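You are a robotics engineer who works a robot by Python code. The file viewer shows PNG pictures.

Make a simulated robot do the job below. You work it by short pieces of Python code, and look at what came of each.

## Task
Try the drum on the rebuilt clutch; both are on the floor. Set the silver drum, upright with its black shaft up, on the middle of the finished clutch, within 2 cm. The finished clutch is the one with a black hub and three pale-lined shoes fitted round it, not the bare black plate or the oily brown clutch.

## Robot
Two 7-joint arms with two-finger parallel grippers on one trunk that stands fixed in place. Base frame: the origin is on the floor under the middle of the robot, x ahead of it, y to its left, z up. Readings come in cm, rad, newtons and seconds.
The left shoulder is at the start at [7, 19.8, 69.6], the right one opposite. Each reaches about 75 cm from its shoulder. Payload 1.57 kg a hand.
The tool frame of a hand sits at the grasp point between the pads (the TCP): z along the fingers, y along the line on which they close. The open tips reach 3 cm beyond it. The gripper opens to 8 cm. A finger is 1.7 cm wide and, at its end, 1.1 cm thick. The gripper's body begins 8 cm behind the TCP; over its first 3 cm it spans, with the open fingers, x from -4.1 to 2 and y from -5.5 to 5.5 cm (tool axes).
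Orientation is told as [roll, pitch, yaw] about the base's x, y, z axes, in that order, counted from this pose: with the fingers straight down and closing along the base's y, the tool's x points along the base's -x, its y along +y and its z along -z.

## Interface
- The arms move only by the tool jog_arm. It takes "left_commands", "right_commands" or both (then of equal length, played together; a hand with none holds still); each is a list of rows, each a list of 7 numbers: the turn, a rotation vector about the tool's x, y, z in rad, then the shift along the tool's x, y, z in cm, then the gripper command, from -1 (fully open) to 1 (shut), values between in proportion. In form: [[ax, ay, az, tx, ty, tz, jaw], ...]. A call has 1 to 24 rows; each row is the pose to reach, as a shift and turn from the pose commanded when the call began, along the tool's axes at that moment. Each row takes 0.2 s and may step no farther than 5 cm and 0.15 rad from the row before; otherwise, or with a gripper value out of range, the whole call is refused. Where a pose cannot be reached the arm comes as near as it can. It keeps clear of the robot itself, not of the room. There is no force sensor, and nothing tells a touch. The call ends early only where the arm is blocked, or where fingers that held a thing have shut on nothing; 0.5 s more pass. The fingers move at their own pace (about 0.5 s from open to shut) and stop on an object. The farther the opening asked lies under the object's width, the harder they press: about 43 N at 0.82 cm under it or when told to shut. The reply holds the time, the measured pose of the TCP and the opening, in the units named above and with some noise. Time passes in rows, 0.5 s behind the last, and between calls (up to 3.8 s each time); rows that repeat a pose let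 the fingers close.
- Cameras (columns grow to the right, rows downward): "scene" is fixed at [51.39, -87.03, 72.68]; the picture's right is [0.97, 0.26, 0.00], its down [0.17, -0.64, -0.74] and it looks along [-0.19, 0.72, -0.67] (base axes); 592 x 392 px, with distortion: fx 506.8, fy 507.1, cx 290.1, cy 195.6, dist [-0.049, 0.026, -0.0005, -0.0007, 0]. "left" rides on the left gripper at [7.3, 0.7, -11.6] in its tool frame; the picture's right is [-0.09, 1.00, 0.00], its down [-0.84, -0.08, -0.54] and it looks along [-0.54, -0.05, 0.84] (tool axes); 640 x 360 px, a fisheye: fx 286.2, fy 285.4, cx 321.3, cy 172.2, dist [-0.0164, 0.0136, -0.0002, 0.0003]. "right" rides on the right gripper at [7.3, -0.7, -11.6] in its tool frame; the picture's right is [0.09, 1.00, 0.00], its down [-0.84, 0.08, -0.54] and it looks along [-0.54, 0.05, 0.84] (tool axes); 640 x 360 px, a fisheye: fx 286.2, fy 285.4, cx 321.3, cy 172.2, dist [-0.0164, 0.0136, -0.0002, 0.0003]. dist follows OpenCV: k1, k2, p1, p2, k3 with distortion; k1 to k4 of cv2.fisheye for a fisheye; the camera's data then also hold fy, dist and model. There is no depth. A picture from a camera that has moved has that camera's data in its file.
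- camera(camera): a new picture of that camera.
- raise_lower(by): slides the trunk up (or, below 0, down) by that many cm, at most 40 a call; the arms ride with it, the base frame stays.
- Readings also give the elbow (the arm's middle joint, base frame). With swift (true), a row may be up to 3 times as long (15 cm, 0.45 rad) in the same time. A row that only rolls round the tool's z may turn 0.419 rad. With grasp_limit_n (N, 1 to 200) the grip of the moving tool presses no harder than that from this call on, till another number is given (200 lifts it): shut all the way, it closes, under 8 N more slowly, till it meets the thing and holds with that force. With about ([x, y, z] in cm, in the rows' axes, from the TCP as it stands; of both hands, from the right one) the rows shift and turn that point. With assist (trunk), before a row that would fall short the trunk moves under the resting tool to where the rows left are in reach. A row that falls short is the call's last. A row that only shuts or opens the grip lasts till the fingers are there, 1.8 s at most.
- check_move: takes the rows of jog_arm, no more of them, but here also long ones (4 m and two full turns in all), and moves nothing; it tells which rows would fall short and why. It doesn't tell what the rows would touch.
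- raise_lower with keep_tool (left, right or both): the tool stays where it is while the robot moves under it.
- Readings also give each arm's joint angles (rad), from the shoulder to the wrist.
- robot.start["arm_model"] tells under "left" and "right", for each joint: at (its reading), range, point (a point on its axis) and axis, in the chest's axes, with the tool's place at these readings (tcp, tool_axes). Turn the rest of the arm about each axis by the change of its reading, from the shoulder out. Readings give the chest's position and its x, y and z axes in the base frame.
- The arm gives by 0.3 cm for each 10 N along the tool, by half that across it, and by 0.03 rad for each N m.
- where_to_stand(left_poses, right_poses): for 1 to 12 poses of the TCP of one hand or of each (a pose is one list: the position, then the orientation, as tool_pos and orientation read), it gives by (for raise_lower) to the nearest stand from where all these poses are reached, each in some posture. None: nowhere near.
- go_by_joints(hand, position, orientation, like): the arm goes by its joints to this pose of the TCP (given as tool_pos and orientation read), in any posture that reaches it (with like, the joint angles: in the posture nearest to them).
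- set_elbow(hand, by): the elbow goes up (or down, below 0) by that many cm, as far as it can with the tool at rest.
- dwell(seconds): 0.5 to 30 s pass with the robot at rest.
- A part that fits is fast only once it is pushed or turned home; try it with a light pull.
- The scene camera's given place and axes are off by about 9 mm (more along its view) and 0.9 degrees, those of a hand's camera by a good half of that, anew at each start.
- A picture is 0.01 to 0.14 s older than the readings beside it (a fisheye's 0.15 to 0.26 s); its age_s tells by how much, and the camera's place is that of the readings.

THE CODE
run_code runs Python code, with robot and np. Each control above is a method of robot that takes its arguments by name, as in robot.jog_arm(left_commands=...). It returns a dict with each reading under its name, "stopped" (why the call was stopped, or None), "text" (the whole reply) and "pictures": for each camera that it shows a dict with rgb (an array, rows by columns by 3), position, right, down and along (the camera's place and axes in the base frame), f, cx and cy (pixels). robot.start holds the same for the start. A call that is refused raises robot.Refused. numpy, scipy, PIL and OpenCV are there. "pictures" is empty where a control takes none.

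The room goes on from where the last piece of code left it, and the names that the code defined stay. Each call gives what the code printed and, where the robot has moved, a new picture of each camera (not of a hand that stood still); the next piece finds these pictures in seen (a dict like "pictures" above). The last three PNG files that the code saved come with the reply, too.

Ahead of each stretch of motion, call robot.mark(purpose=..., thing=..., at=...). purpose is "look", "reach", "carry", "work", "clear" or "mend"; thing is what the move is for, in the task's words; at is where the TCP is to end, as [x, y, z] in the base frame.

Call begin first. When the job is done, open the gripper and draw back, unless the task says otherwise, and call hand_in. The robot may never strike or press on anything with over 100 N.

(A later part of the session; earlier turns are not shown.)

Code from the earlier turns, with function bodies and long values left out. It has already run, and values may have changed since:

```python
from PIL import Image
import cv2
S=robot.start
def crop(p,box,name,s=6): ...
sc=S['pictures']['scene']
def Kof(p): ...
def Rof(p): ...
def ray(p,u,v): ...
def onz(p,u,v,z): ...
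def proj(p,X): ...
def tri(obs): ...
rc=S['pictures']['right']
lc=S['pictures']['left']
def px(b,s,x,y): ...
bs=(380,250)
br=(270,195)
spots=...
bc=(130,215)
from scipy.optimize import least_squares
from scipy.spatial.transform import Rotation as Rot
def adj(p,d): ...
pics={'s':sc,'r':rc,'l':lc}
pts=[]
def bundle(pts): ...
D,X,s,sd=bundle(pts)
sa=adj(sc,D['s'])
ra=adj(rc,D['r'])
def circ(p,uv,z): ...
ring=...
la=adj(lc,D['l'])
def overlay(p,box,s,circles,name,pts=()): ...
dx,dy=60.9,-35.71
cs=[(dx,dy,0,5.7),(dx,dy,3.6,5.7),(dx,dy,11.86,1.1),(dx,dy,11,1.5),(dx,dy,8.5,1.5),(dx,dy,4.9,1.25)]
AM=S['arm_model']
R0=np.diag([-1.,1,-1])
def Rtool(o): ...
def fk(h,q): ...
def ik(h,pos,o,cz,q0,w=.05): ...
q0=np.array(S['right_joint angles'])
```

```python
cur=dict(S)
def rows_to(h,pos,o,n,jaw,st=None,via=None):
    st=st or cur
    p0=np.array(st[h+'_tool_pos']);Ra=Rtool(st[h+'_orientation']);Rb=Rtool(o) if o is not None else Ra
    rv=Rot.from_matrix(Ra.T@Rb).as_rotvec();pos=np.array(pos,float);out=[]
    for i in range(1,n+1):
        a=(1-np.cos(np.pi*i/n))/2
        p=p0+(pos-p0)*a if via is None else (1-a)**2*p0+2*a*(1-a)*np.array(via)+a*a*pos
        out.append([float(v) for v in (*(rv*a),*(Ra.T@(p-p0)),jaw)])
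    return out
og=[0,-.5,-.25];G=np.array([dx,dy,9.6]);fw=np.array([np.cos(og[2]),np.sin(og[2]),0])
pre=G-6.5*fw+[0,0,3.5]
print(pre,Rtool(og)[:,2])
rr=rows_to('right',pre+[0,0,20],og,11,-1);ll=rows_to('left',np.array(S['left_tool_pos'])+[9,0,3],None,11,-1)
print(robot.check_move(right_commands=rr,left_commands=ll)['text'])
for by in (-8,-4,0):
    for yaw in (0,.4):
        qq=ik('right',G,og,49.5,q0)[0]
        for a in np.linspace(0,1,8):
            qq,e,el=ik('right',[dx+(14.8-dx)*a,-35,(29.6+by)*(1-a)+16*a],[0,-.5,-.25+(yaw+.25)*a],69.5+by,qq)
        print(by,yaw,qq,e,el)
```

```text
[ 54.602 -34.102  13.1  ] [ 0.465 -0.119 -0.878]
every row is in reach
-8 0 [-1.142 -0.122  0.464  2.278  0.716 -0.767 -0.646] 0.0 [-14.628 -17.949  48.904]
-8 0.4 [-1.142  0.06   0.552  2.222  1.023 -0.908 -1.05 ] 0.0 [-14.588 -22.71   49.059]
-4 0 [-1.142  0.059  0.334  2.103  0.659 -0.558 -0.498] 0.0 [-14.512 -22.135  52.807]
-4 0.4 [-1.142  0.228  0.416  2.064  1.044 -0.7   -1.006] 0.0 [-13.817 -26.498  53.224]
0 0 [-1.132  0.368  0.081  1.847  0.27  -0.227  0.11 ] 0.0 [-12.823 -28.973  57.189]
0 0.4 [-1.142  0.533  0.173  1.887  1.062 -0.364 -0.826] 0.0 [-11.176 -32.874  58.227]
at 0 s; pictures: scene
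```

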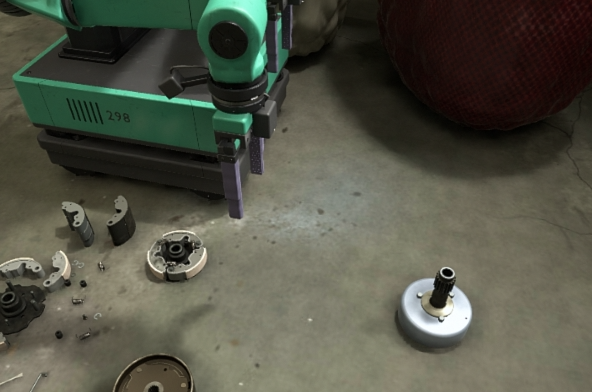

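```python
robot.mark(purpose="reach",thing="silver drum's black shaft",at=[float(v) for v in G])
cur=robot.jog_arm(right_commands=rr,left_commands=ll);print(cur['text'])
P1=cur['pictures']
if cur['stopped'] is None:
    cur=robot.raise_lower(by=-20);print(cur['text'])
```

```text
t: 3.2
left_tool_pos: [35.47, -4.87, 32.21]
left_orientation: [0.001, 0.003, -0.001]
left_grip_width: 8.0
left_joint angles: [0.281, -0.086, -0.955, 1.688, 0.19, -1.916, 1.011]
left_elbow: [15.29, 15.39, 46.2]
right_tool_pos: [54.68, -34.06, 33.36]
right_orientation: [0.005, -0.497, -0.252]
right_grip_width: 8.02
right_joint angles: [0.272, 0.501, -0.26, 1.573, 0.318, -1.269, 0.499]
right_elbow: [15.23, -31.35, 48.89]
left joints allow a turn about the tool's z of: [4.712, -0.175]
right joints allow a turn about the tool's z of: [3.142, -4.189]
trunk travel left (down, up): [-26.9, 67.1]
chest position: [0.21, -0.01, 69.62]
chest axes: [[1.0, 0.0, -0.0021], [0.0, 1.0, 0.0011], [0.0021, -0.0011, 1.0]]
t: 5.5
left_tool_pos: [35.48, -4.86, 18.15]
left_orientation: [0.001, 0.003, -0.001]
left_grip_width: 8.0
left_joint angles: [0.286, -0.084, -0.958, 1.691, 0.197, -1.918, 1.016]
left_elbow: [15.56, 15.72, 32.08]
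left hand out of reach, approached as far as the arm can: row 1 (row 1: the arm would meet the robot's body; short by 5.7 cm and 0.0 rad)
right_tool_pos: [54.55, -34.0, 19.15]
right_orientation: [0.0, -0.499, -0.251]
right_grip_width: 8.02
right_joint angles: [0.272, 0.506, -0.264, 1.578, 0.316, -1.271, 0.504]
right_elbow: [15.72, -31.43, 34.55]
trunk travel left (down, up): [-12.6, 81.4]
chest position: [0.14, -0.03, 55.28]
chest axes: [[1.0, 0.0, -0.0021], [0.0, 1.0, 0.0012], [0.0021, -0.0012, 1.0]]
at 6 s; pictures: scene, right, left
```

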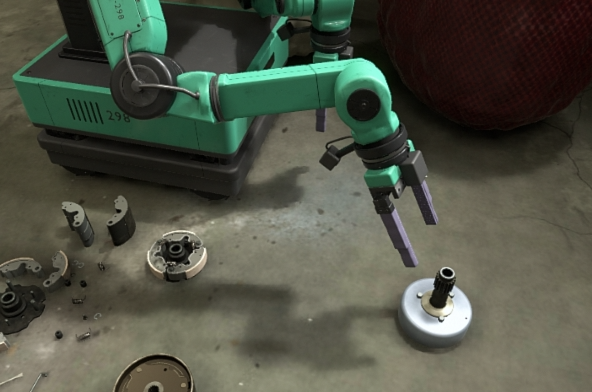

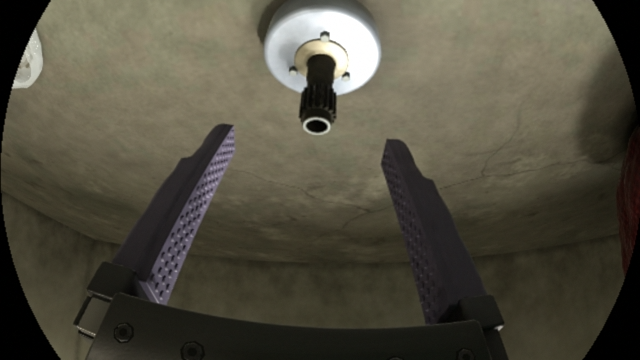

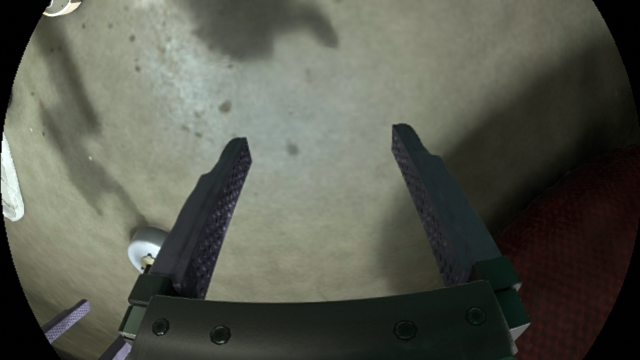

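```python
P2=dict(seen)
r2=adj(P2['right'],D['r'])
overlay(r2,(250,0,400,150),6,cs,'a.png')
crop(P1['left'],(0,0,200,120),'b.png',6);crop(P2['left'],(0,0,200,120),'c.png',6)
for pit in (-.55,-.6,-.65,-.7,-.75):
    o=[0,pit,-.28]
    print(pit,ik('right',G,o,55.28,np.array(cur['right_joint angles'])),robot.check_move(right_commands=rows_to('right',G,o,8,-1))['text'])
```

```text
Traceback (most recent call last):
  File "code9", line 5, in <module>
    crop(P1['left'],(0,0,200,120),'b.png',6);crop(P2['left'],(0,0,200,120),'c.png',6)
         ~~^^^^^^^^
KeyError: 'left'
at 6 s; pictures: a.png
```

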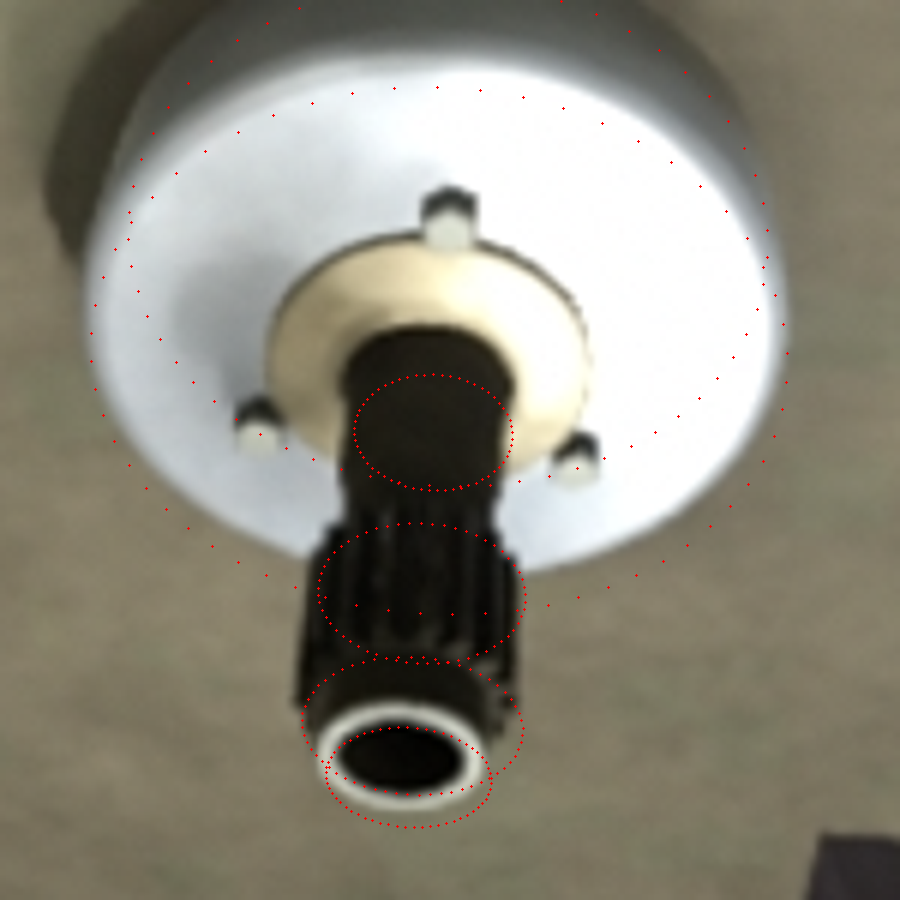

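```python
def still(cam,n=5):
    L=[robot.camera(camera=cam)['pictures'][cam] for _ in range(n)]
    q=dict(L[0])
    for k in ('position','right','down','along','rgb'): q[k]=np.mean([np.asarray(p[k],float) for p in L],0)
    print(cam,'spread',np.std([p['position'] for p in L],0),np.std([p['along'] for p in L],0))
    return q
P2={k:still(k,3) for k in ('right','left','scene')}
print(P2['right']['position'],seen['right']['position'],P2['right']['along'],seen['right']['along'])
crop(P2['left'],(0,0,320,180),'b.png',6);crop(P2['scene'],(370,200,460,290),'c.png',10);crop(P2['right'],(200,100,440,200),'a.png',7)
for pit in (-.55,-.6,-.65,-.7,-.75):
    o=[0,pit,-.28];g=G-.4*fw
    print(pit,ik('right',g,o,55.28,np.array(cur['right_joint angles'])),robot.check_move(right_commands=rows_to('right',g,o,8,-1))['text'])
```

```text
right spread [0. 0. 0.] [0. 0. 0.]
left spread [0. 0. 0.] [0. 0. 0.]
scene spread [0. 0. 0.] [0. 0. 0.]
[ 42.75 -31.76  25.8 ] [ 42.75 -31.76  25.8 ] [ 0.862 -0.168 -0.478] [ 0.862 -0.168 -0.478]
-0.55 (array([ 0.606,  0.333, -0.457,  0.747,  0.298, -0.753,  0.461]), np.float64(0.0), array([ 22.787, -26.781,  37.052])) every row is in reach
-0.6 (array([ 0.556,  0.337, -0.437,  0.794,  0.238, -0.709,  0.502]), np.float64(0.0), array([ 21.842, -26.929,  36.335])) every row is in reach
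-0.65 (array([ 0.512,  0.336, -0.417,  0.827,  0.173, -0.659,  0.544]), np.float64(0.0), array([ 21.013, -26.954,  35.726])) every row is in reach
-0.7 (array([ 0.474,  0.329, -0.392,  0.845,  0.099, -0.604,  0.586]), np.float64(0.0), array([ 20.287, -26.846,  35.19 ])) every row is in reach
-0.75 (array([ 0.44 ,  0.315, -0.359,  0.851,  0.015, -0.545,  0.628]), np.float64(0.0), array([ 19.665, -26.581,  34.705])) every row is in reach
at 6 s; pictures: scene, b.png, c.png, a.png
```

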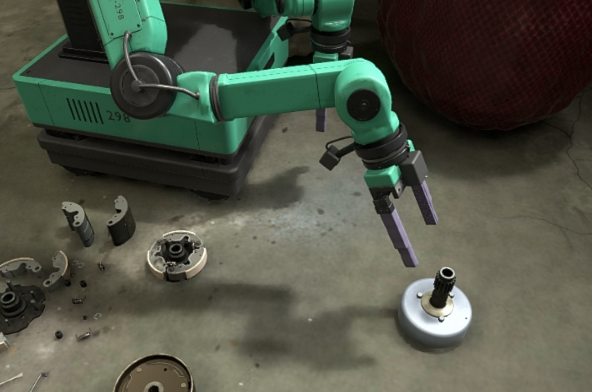

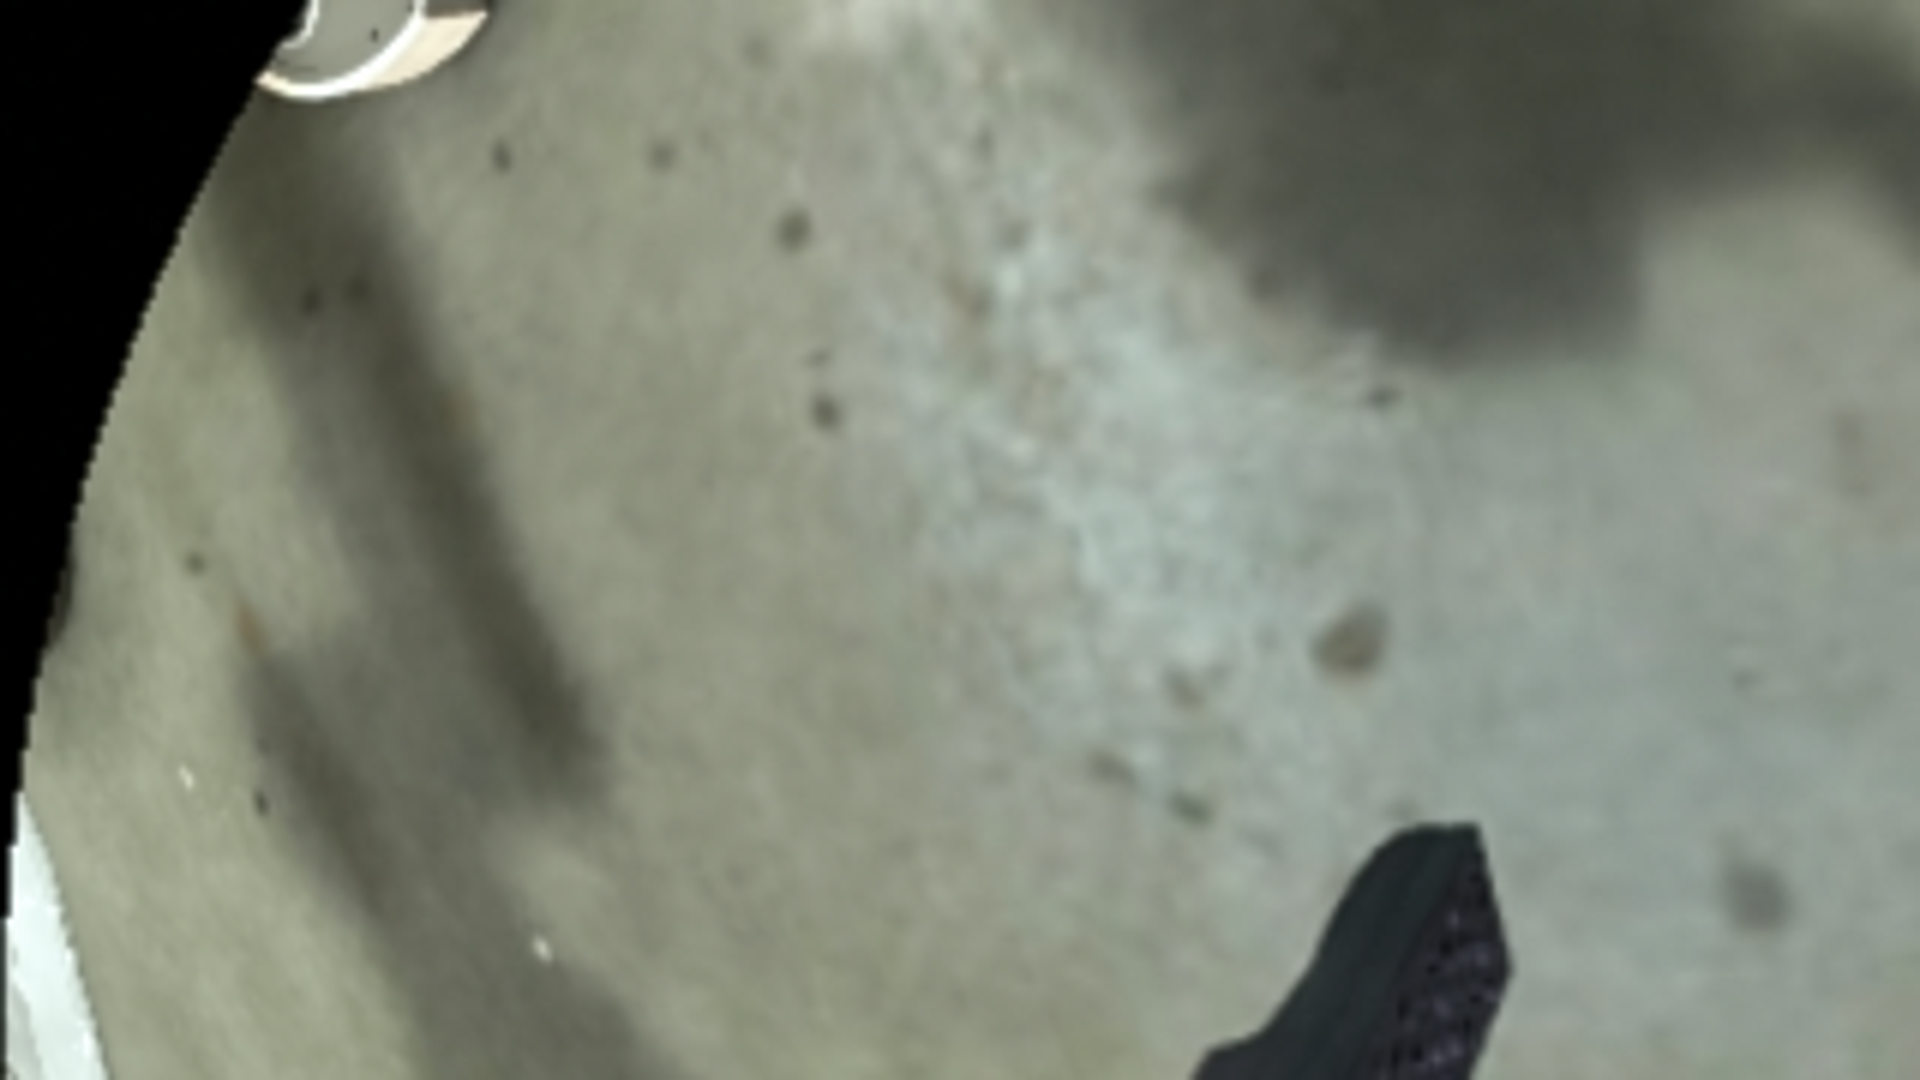

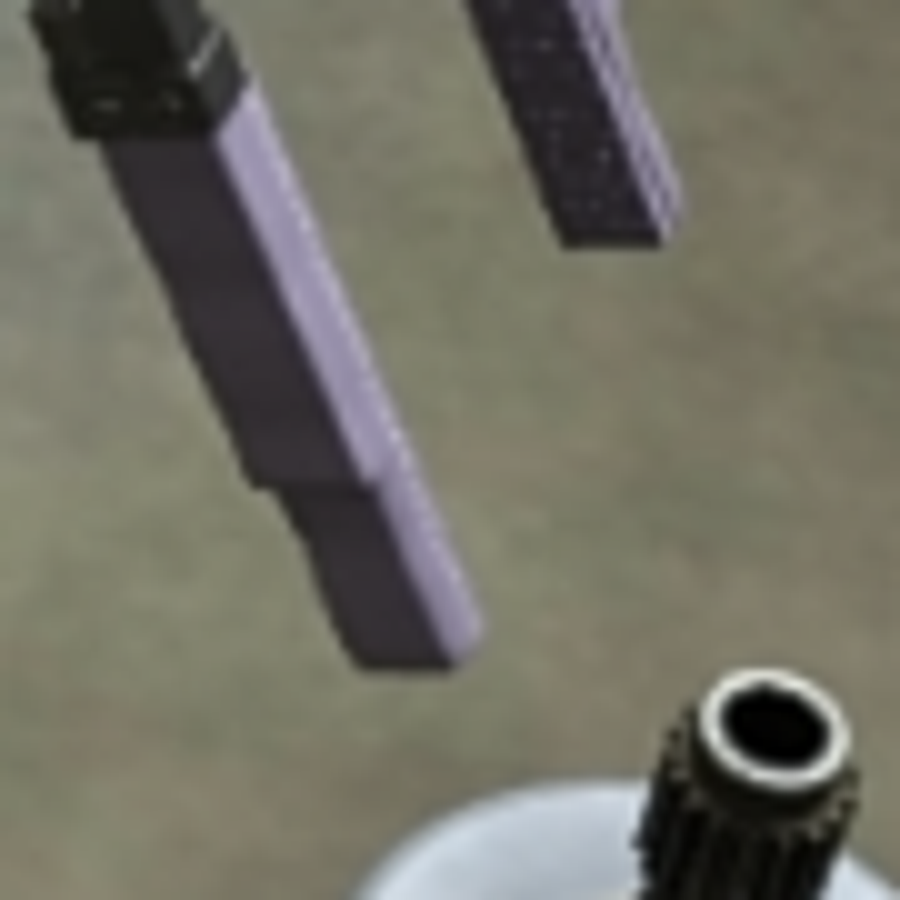

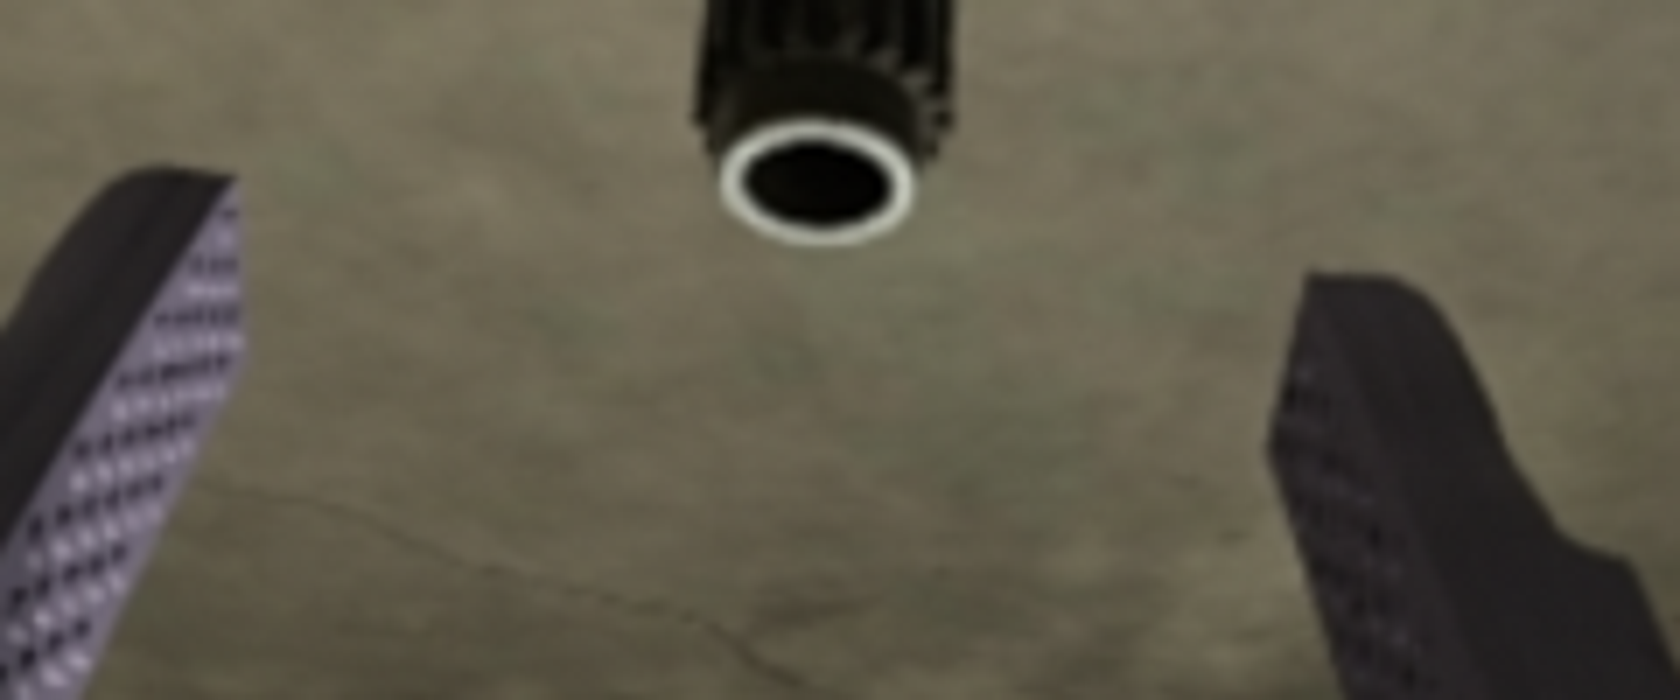

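```python
# views: name -> (camkey, picture, (tcp, Rtool) or None)
V={'s':('s',sc,None),'r0':('r',rc,(np.array(S['right_tool_pos']),Rtool(S['right_orientation']))),'l0':('l',lc,(np.array(S['left_tool_pos']),Rtool(S['left_orientation']))),
   'r2':('r',P2['right'],(np.array(cur['right_tool_pos']),Rtool(cur['right_orientation']))),'l2':('l',P2['left'],(np.array(cur['left_tool_pos']),Rtool(cur['left_orientation'])))}
W={}
l2s=[(542,948),(1352,645),(1756,896),(262,801),(186,776),(794,229),(826,412)]
for i,(s_,q2) in enumerate(zip(spots[:7],l2s)):
    W['f%d'%i]=(0.,[(k,px((0,0),3,*q)) for k,q in zip(('s','r0','l0'),s_)]+[('l2',px((0,0),6,*q2))])
W['f7']=(0.,[('s',px(bc,9,819,433)),('l2',px((0,0),6,502,157)),('r0',px((0,0),3,1094,11))])
for n,a,b,c in [('top',(540,182),(427,773),(401,757)),('b1',(318,355),(487,352),(449,231)),('b2',(490,545),(279,468),(258,436)),('b3',(573,353),(527,535),(577,470))]:
    W[n]=(None,[('s',px(bs,8,*a)),('r0',px(br,9,*b)),('r2',px((250,0),6,*c))])
W['hole']=(None,[('s',px(bc,9,633,361)),('l2',px((0,0),6,375,35))])
# finger corners: (pose view, seen in view, sx, sy, uv)
F=[('r2','r2',1,-1,px((200,100),7,238,176)),('r2','r2',-1,-1,px((200,100),7,246,352)),('r2','r2',1,1,px((200,100),7,1309,271)),('r2','r2',-1,1,px((200,100),7,1267,445)),
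   ('r2','s',1,1,px((370,200),10,562,247)),('r2','s',-1,1,px((370,200),10,664,247)),('r2','s',-1,-1,px((370,200),10,487,640)),
   ('r0','s',1,1,px((0,0),3,754,520)),('r0','s',-1,1,px((0,0),3,786,524)),
   ('l0','l0',1,-1,px((0,0),3,738,412)),('l0','l0',-1,-1,px((0,0),3,756,484)),('l0','l0',1,1,px((0,0),3,1177,374)),('l0','l0',-1,1,px((0,0),3,1175,450))]
def bundle2():
    vn=[k for k in V if k!='s'];wn=list(W)
    X0=[tri([(V[v][1],*uv) for v,uv in W[n][1]])[0] for n in wn]
    nv=len(vn)
    def unpack(x):
        D={k:x[6*i:6*i+6] for i,k in enumerate('srl')}
        C={'s':adj(sc,D['s'])};T={}
        for i,v in enumerate(vn):
            e=x[18+6*i:24+6*i];Re=Rot.from_rotvec(e[3:]).as_matrix();k,p,(t,R)=V[v]
            q=adj(p,D[k]);q['position']=t+e[:3]+Re@(q['position']-t)
            for a in('right','down','along'):q[a]=Re@q[a]
            C[v]=q;T[v]=(t+e[:3],Re@R)
        o=18+6*nv
        return D,C,T,x[o:o+2],dict(zip(wn,x[o+2:].reshape(-1,3)))
    def res(x):
        D,C,T,(w,L),X=unpack(x)
        r=list(D['s']/[.5,.5,.9,.012,.012,.012])+list(D['r']/[.3,.3,.45,.006,.006,.006])+list(D['l']/[.3,.3,.45,.006,.006,.006])
        r+=list((x[18:18+6*nv].reshape(-1,6)/[.1,.1,.1,.003,.003,.003]).ravel())+[(w-.8)/.15,(L-3)/.15]
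        for n in wn:
            z,ob=W[n]
            if z is not None:r.append((X[n][2]-z)/.01)
            for v,uv in ob:r+=list((proj(C[v],X[n])[0]-uv)/.4)
        for pv,v,sx,sy,uv in F:
            t,R=T[pv];r+=list((proj(C[v],t+R@[sx*w,sy*4.0,L])[0]-uv)/.7)
        return np.array(r)
    s=least_squares(res,np.r_[np.zeros(18+6*nv),.8,3,np.ravel(X0)],x_scale='jac')
    return unpack(s.x),s
(D,C,T,wl,X),s=bundle2()
print(D,wl,s.cost,len(s.fun)-len(s.x));print(s.x[18:42].reshape(-1,6))
for k in X:print(k,X[k])
print((X['b1']+X['b2']+X['b3'])/3)
sa=C['s']
zh=X['hole'][2];print(circ(sa,ring,zh),[onz(sa,*px(bc,9,412,300),z) for z in (3,3.5,4)])
c_,r_,_=circ(sa,ring,zh)
overlay(C['l2'],(30,0,110,40),12,[(*c_,zh,r_),(*c_,0.5,r_)],'a.png')
```

```text
{'s': array([-0.79 , -0.067,  2.484, -0.027, -0.   ,  0.007]), 'r': array([ 0.624, -0.199,  1.236, -0.001,  0.007, -0.006]), 'l': array([ 0.105, -0.05 ,  0.659,  0.001,  0.   ,  0.002])} [0.775 2.929] 29.364819292332268 85
[[ 0.078 -0.005  0.057 -0.001 -0.002  0.001]
 [ 0.041 -0.008  0.034 -0.    -0.001  0.   ]
 [-0.007 -0.026 -0.113  0.002  0.001  0.001]
 [-0.076  0.024 -0.053  0.     0.001 -0.001]]
f0 [ 41.117 -40.362   0.   ]
f1 [ 37.486 -15.63    0.   ]
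f2 [43.595 -8.837  0.001]
f3 [ 35.205 -50.208  -0.   ]
f4 [ 33.758 -53.665   0.   ]
f5 [ 26.976 -25.489  -0.001]
f6 [ 30.711 -25.759   0.   ]
f7 [ 22.964 -32.892   0.   ]
top [ 60.366 -35.009  11.75 ]
b1 [ 57.533 -34.264   4.397]
b2 [ 61.101 -37.853   4.356]
b3 [ 62.458 -32.948   4.375]
hole [ 19.609 -33.757   2.192]
[ 60.364 -35.022   4.376]
(array([ 15.271, -34.124]), np.float64(5.16), np.float64(0.054)) [array([ 15.163, -34.018,   3.   ]), array([ 15.419, -34.396,   3.5  ]), array([ 15.676, -34.773,   4.   ])]
at 6 s; pictures: a.png
```

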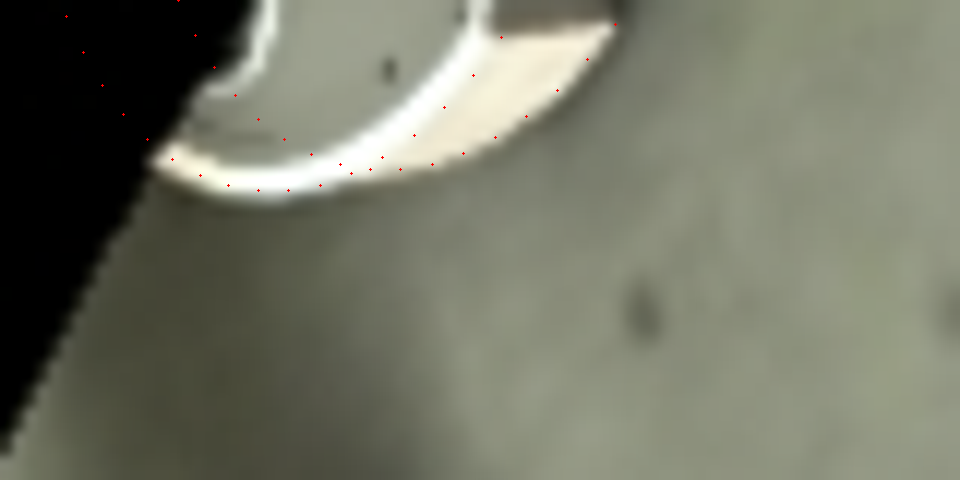

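```python
F0=list(F)
for g in (4.0,4.1,4.2,4.3):
    F=[(a,b,c,d*g/4,e) for a,b,c,d,e in F0]
    (D,C,T,wl,X),s=bundle2()
    print(g,round(s.cost,1),D,wl,X['top'],(X['b1']+X['b2']+X['b3'])/3,X['hole'],circ(C['s'],ring,2.4))
```

```text
4.0 29.4 {'s': array([-0.79 , -0.067,  2.484, -0.027, -0.   ,  0.007]), 'r': array([ 0.624, -0.199,  1.236, -0.001,  0.007, -0.006]), 'l': array([ 0.105, -0.05 ,  0.659,  0.001,  0.   ,  0.002])} [0.775 2.929] [ 60.366 -35.009  11.75 ] [ 60.364 -35.022   4.376] [ 19.609 -33.757   2.192] (array([ 15.376, -34.279]), np.float64(5.15), np.float64(0.054))
4.1 21.7 {'s': array([-0.624, -0.02 ,  2.046, -0.026, -0.003,  0.009]), 'r': array([ 0.666, -0.23 ,  1.024, -0.002,  0.004, -0.006]), 'l': array([ 0.092, -0.067,  0.379,  0.   ,  0.001,  0.002])} [0.791 3.016] [ 60.441 -35.066  11.742] [ 60.408 -35.087   4.341] [ 19.446 -33.8     2.22 ] (array([ 15.175, -34.294]), np.float64(5.18), np.float64(0.055))
4.2 22.8 {'s': array([-0.461,  0.024,  1.611, -0.025, -0.005,  0.011]), 'r': array([ 0.709, -0.26 ,  0.814, -0.003,  0.002, -0.007]), 'l': array([ 0.079, -0.084,  0.1  ,  0.   ,  0.002,  0.003])} [0.806 3.102] [ 60.515 -35.122  11.734] [ 60.451 -35.151   4.304] [ 19.283 -33.843   2.247] (array([ 14.974, -34.308]), np.float64(5.22), np.float64(0.056))
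4.3 32.5 {'s': array([-0.302,  0.065,  1.177, -0.024, -0.008,  0.013]), 'r': array([ 0.752, -0.289,  0.607, -0.004,  0.   , -0.007]), 'l': array([ 0.065, -0.1  , -0.177, -0.   ,  0.003,  0.003])} [0.821 3.187] [ 60.589 -35.178  11.726] [ 60.495 -35.216   4.267] [ 19.121 -33.885   2.274] (array([ 14.774, -34.322]), np.float64(5.25), np.float64(0.058))
at 6 s; pictures: none, as the robot has not moved
```

```python
F=[(a,b,c,d*4.14/4,e) for a,b,c,d,e in F0]
(D,C,T,wl,X),s=bundle2();sa=C['s']
dx,dy=60.45,-35.1
G=np.array([dx,dy,9.55]);og=[0,-.6,-.27]
robot.mark(purpose="reach",thing="silver drum's black shaft",at=[float(v) for v in G])
cur=robot.jog_arm(right_commands=rows_to('right',G,og,8,-.7));print(cur['text'])
p=still('right',2);q=still('scene',2)
cs=[(dx,dy,0,5.6),(dx,dy,3.6,5.6),(dx,dy,11.74,1.1),(dx,dy,10.8,1.45),(dx,dy,8.3,1.45)]
overlay(adj(p,D['r']),(120,0,520,300),3,cs,'a.png');overlay(adj(q,D['s']),(360,210,500,365),6,cs,'b.png')
```

```text
t: 7.5
left_tool_pos: [35.47, -4.85, 18.1]
left_orientation: [0.001, 0.003, -0.001]
left_grip_width: 8.0
left_joint angles: [0.286, -0.084, -0.958, 1.689, 0.195, -1.918, 1.016]
left_elbow: [15.56, 15.72, 32.08]
right_tool_pos: [60.65, -35.0, 9.54]
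right_orientation: [0.005, -0.603, -0.272]
right_grip_width: 6.8
right_joint angles: [0.545, 0.328, -0.422, 0.819, 0.22, -0.719, 0.499]
right_elbow: [21.54, -26.88, 35.72]
right joints allow a turn about the tool's z of: [3.142, -4.887]
trunk travel left (down, up): [-12.6, 81.4]
chest position: [0.15, -0.03, 55.28]
chest axes: [[1.0, 0.0, -0.0023], [0.0, 1.0, 0.0011], [0.0023, -0.0011, 1.0]]
right spread [0. 0. 0.] [0. 0. 0.]
scene spread [0. 0. 0.] [0. 0. 0.]
at 8 s; pictures: scene, right, a.png, b.png
```

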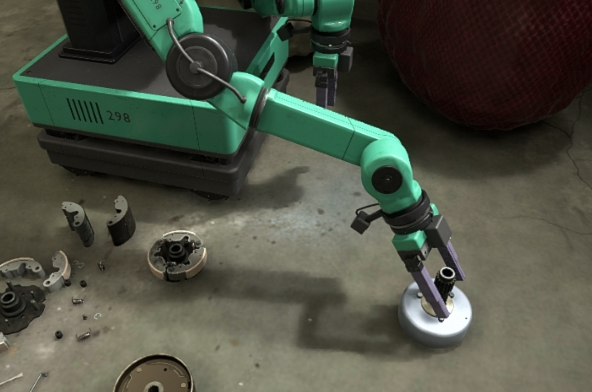

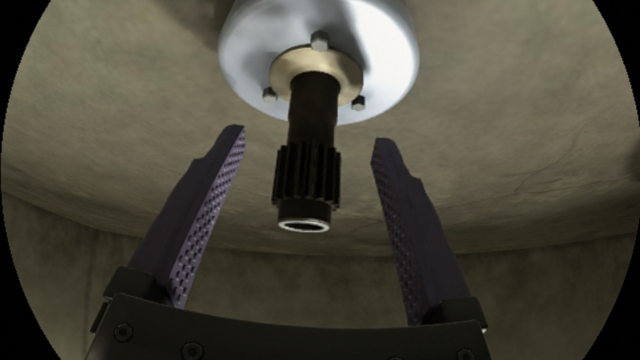

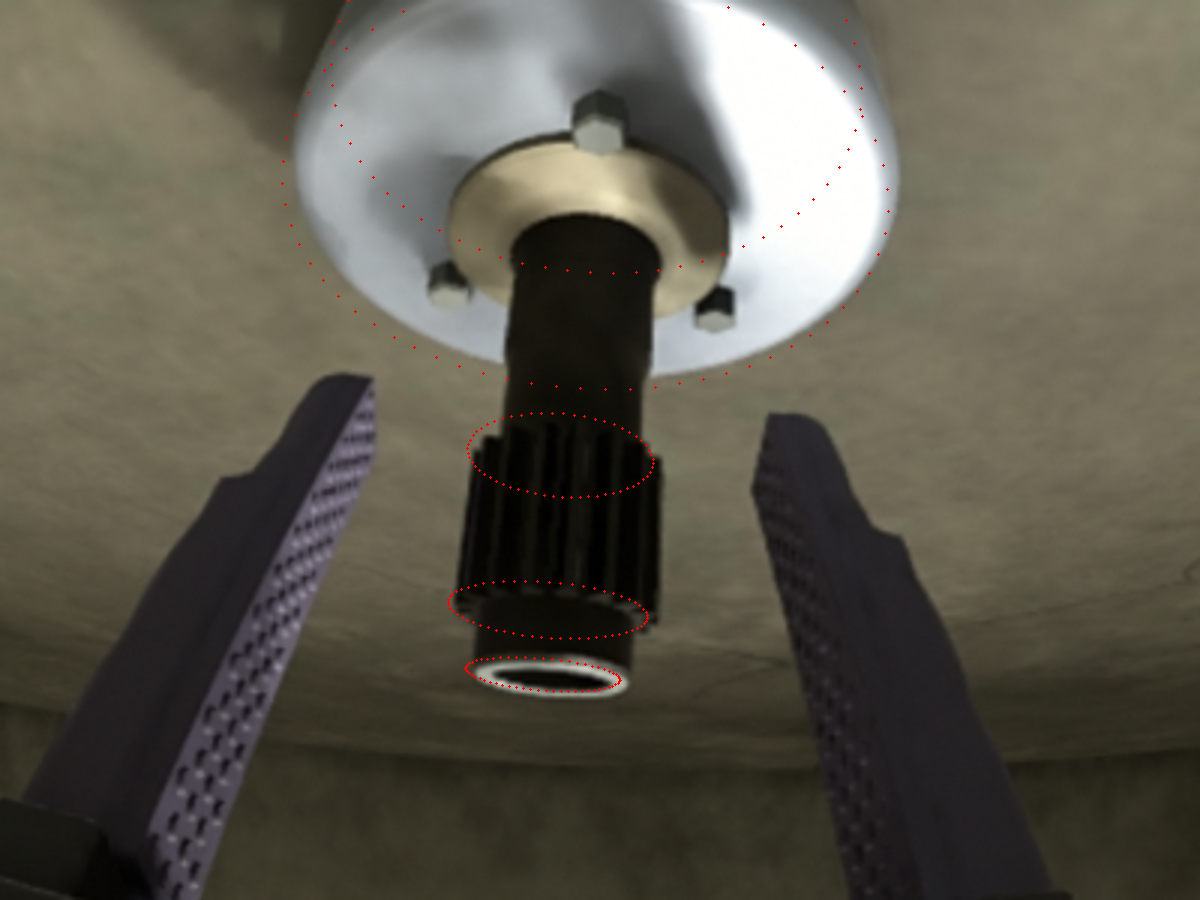

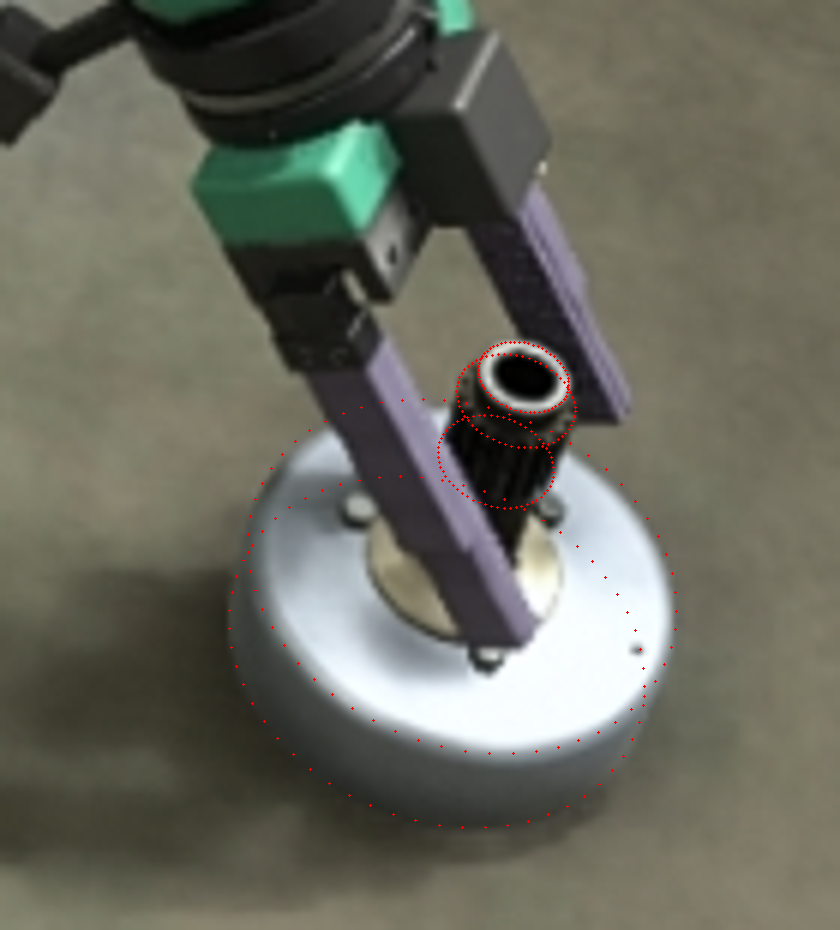

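```python
P3={'right':p,'scene':q};st3=dict(cur)
cur=robot.jog_arm(right_commands=[[0,0,0,0,0,0,1]]);print(cur['text'])
st4=dict(cur);P4={'right':still('right',2),'scene':still('scene',2)}
if 2.3<cur['right_grip_width']<3.2:
    robot.mark(purpose="carry",thing="silver drum",at=[15.1,-34.3,13.0])
    cur=robot.raise_lower(by=9);print(cur['text'])
    st5=dict(cur);P5={k:still(k,2) for k in('right','scene','left')}
    Image.fromarray(np.hstack([P['right']['rgb'][0:270,190:440] for P in (P3,P4,P5)]).astype(np.uint8)).resize((1500,540),Image.BICUBIC).save('a.png')
```

```text
t: 8.5
left_tool_pos: [35.48, -4.62, 18.01]
left_orientation: [0.001, 0.003, -0.001]
left_grip_width: 8.0
left_joint angles: [0.286, -0.084, -0.958, 1.689, 0.195, -1.918, 1.016]
left_elbow: [15.56, 15.72, 32.08]
right_tool_pos: [60.62, -35.04, 9.5]
right_orientation: [0.004, -0.601, -0.274]
right_grip_width: 2.84
right_joint angles: [0.545, 0.328, -0.421, 0.819, 0.223, -0.721, 0.496]
right_elbow: [21.54, -26.88, 35.72]
right joints allow a turn about the tool's z of: [3.142, -4.887]
trunk travel left (down, up): [-12.6, 81.4]
chest position: [0.16, -0.03, 55.28]
chest axes: [[1.0, 0.0002, -0.0026], [-0.0002, 1.0, 0.0012], [0.0026, -0.0012, 1.0]]
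right spread [0. 0. 0.] [0. 0. 0.]
scene spread [0. 0. 0.] [0. 0. 0.]
t: 10.1
left_tool_pos: [35.46, -4.71, 25.23]
left_orientation: [0.001, 0.005, -0.001]
left_grip_width: 8.0
left_joint angles: [0.286, -0.086, -0.953, 1.709, 0.195, -1.939, 1.014]
left_elbow: [15.56, 15.24, 38.38]
right_tool_pos: [60.62, -35.08, 17.06]
right_orientation: [0.007, -0.601, -0.272]
right_grip_width: 0.0
right_joint angles: [0.524, 0.346, -0.405, 0.89, 0.223, -0.766, 0.494]
right_elbow: [21.22, -27.12, 42.81]
trunk travel left (down, up): [-19.3, 74.7]
chest position: [0.26, -0.07, 61.88]
chest axes: [[1.0, 0.0, -0.0031], [0.0, 1.0, 0.0015], [0.0031, -0.0015, 1.0]]
stopped: the held thing left the tool; the commanded pose is now the measured one
right spread [0. 0. 0.] [0. 0. 0.]
scene spread [0. 0. 0.] [0. 0. 0.]
left spread [0. 0. 0.] [0. 0. 0.]
at 10 s; pictures: scene, right, left, a.png
```

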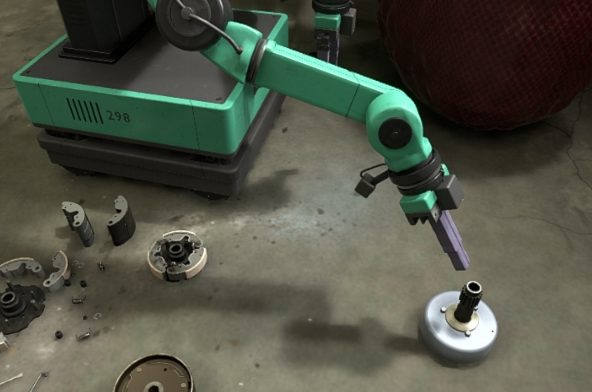

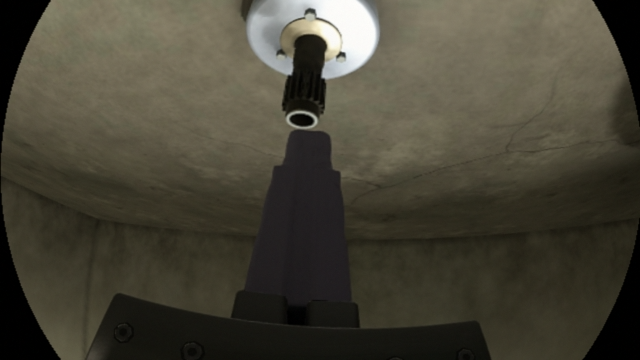

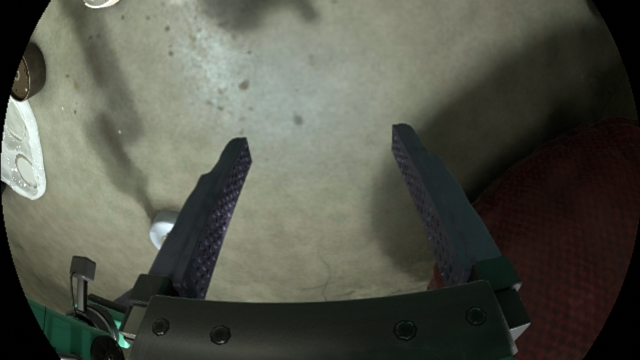

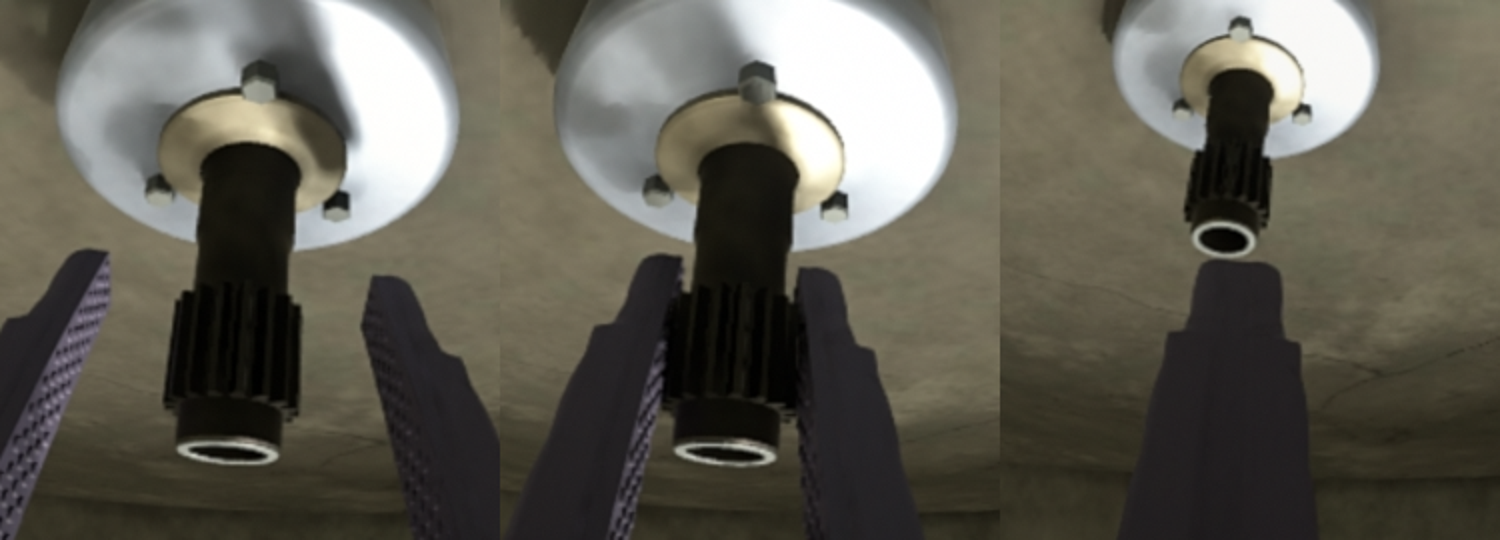

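```python
crop(P5['scene'],(400,265,510,380),'a.png',8);crop(P5['right'],(230,0,390,150),'b.png',6);crop(P4['scene'],(360,210,500,365),'c.png',6)
t_=onz(sa,473.5,287,11.74);print(t_)
for cz in (52,50.5,49,47.5):
    print(cz,'left',ik('left',cur['left_tool_pos'],[0,0,0],cz,np.array(cur['left_joint angles'])))
    print('   right now',ik('right',cur['right_tool_pos'],cur['right_orientation'],cz,np.array(cur['right_joint angles'])))
    for pit in (-.6,-.65,-.7,-.75):
        print('   ',pit,ik('right',[t_[0]+.4,t_[1]-.1,9.0],[0,pit,-.28],cz,np.array(cur['right_joint angles'])))
```

```text
[ 64.326 -36.877  11.74 ]
52 left (array([ 0.834,  0.169, -1.199,  1.977,  0.933, -1.997,  1.526]), np.float64(0.0), array([26.293, 21.543, 35.942]))
   right now (array([ 0.475,  0.441, -0.319,  1.295,  0.272, -1.11 ,  0.478]), np.float64(0.0), array([ 19.91 , -29.639,  32.867]))
    -0.6 (array([ 0.984,  0.352, -1.359,  0.368,  1.028, -0.505,  0.541]), np.float64(0.01), array([ 27.688, -25.817,  39.07 ]))
    -0.65 (array([ 0.853,  0.274, -0.629,  0.379,  0.421, -0.538,  0.426]), np.float64(0.0), array([ 26.976, -24.96 ,  37.662]))
    -0.7 (array([ 0.766,  0.283, -0.51 ,  0.485,  0.267, -0.525,  0.474]), np.float64(0.0), array([ 25.697, -25.436,  36.203]))
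    -0.75 (array([ 0.708,  0.29 , -0.476,  0.542,  0.174, -0.484,  0.537]), np.float64(0.0), array([ 24.746, -25.691,  35.236]))
50.5 left (array([ 0.902,  0.181, -1.206,  1.997,  1.013, -1.997,  1.569]), np.float64(0.0), array([27.305, 21.836, 35.774]))
   right now (array([ 0.481,  0.45 , -0.308,  1.337,  0.281, -1.157,  0.475]), np.float64(0.0), array([ 19.986, -29.877,  31.543]))
    -0.6 (array([ 0.843,  0.287, -0.513,  0.477,  0.377, -0.681,  0.371]), np.float64(0.0), array([ 26.839, -25.53 ,  36.191]))
    -0.65 (array([ 0.762,  0.306, -0.47 ,  0.585,  0.297, -0.662,  0.423]), np.float64(0.0), array([ 25.556, -26.083,  34.783]))
    -0.7 (array([ 0.703,  0.317, -0.451,  0.651,  0.233, -0.624,  0.475]), np.float64(0.0), array([ 24.553, -26.407,  33.802]))
    -0.75 (array([ 0.655,  0.322, -0.434,  0.692,  0.165, -0.576,  0.528]), np.float64(0.0), array([ 23.724, -26.559,  33.035]))
49 left (array([ 0.966,  0.189, -1.208,  2.012,  1.089, -1.997,  1.606]), np.float64(0.0), array([28.19 , 22.049, 35.608]))
   right now (array([ 0.49 ,  0.458, -0.298,  1.375,  0.289, -1.203,  0.472]), np.float64(0.0), array([ 20.122, -30.085,  30.249]))
    -0.6 (array([ 0.783,  0.318, -0.45 ,  0.635,  0.329, -0.776,  0.384]), np.float64(0.0), array([ 25.828, -26.436,  33.758]))
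    -0.65 (array([ 0.72 ,  0.333, -0.435,  0.712,  0.279, -0.743,  0.429]), np.float64(0.0), array([ 24.763, -26.835,  32.703]))
    -0.7 (array([ 0.668,  0.343, -0.424,  0.766,  0.227, -0.699,  0.475]), np.float64(0.0), array([ 23.851, -27.087,  31.873]))
    -0.75 (array([ 0.623,  0.346, -0.411,  0.801,  0.168, -0.649,  0.522]), np.float64(0.0), array([ 23.058, -27.208,  31.181]))
47.5 left (array([ 1.027,  0.195, -1.205,  2.022,  1.161, -1.997,  1.638]), np.float64(0.0), array([28.964, 22.2  , 35.444]))
   right now (array([ 0.502,  0.465, -0.289,  1.408,  0.297, -1.248,  0.468]), np.float64(0.0), array([ 20.314, -30.267,  28.986]))
    -0.6 (array([ 0.751,  0.342, -0.423,  0.743,  0.316, -0.849,  0.391]), np.float64(0.0), array([ 25.228, -27.072,  31.831]))
    -0.65 (array([ 0.694,  0.355, -0.413,  0.808,  0.274, -0.81 ,  0.432]), np.float64(0.0), array([ 24.247, -27.409,  30.913]))
    -0.7 (array([ 0.645,  0.364, -0.404,  0.857,  0.228, -0.765,  0.473]), np.float64(0.0), array([ 23.373, -27.631,  30.155]))
    -0.75 (array([ 0.602,  0.367, -0.394,  0.891,  0.174, -0.714,  0.515]), np.float64(0.0), array([ 22.592, -27.742,  29.502]))
at 10 s; pictures: a.png, b.png, c.png
```

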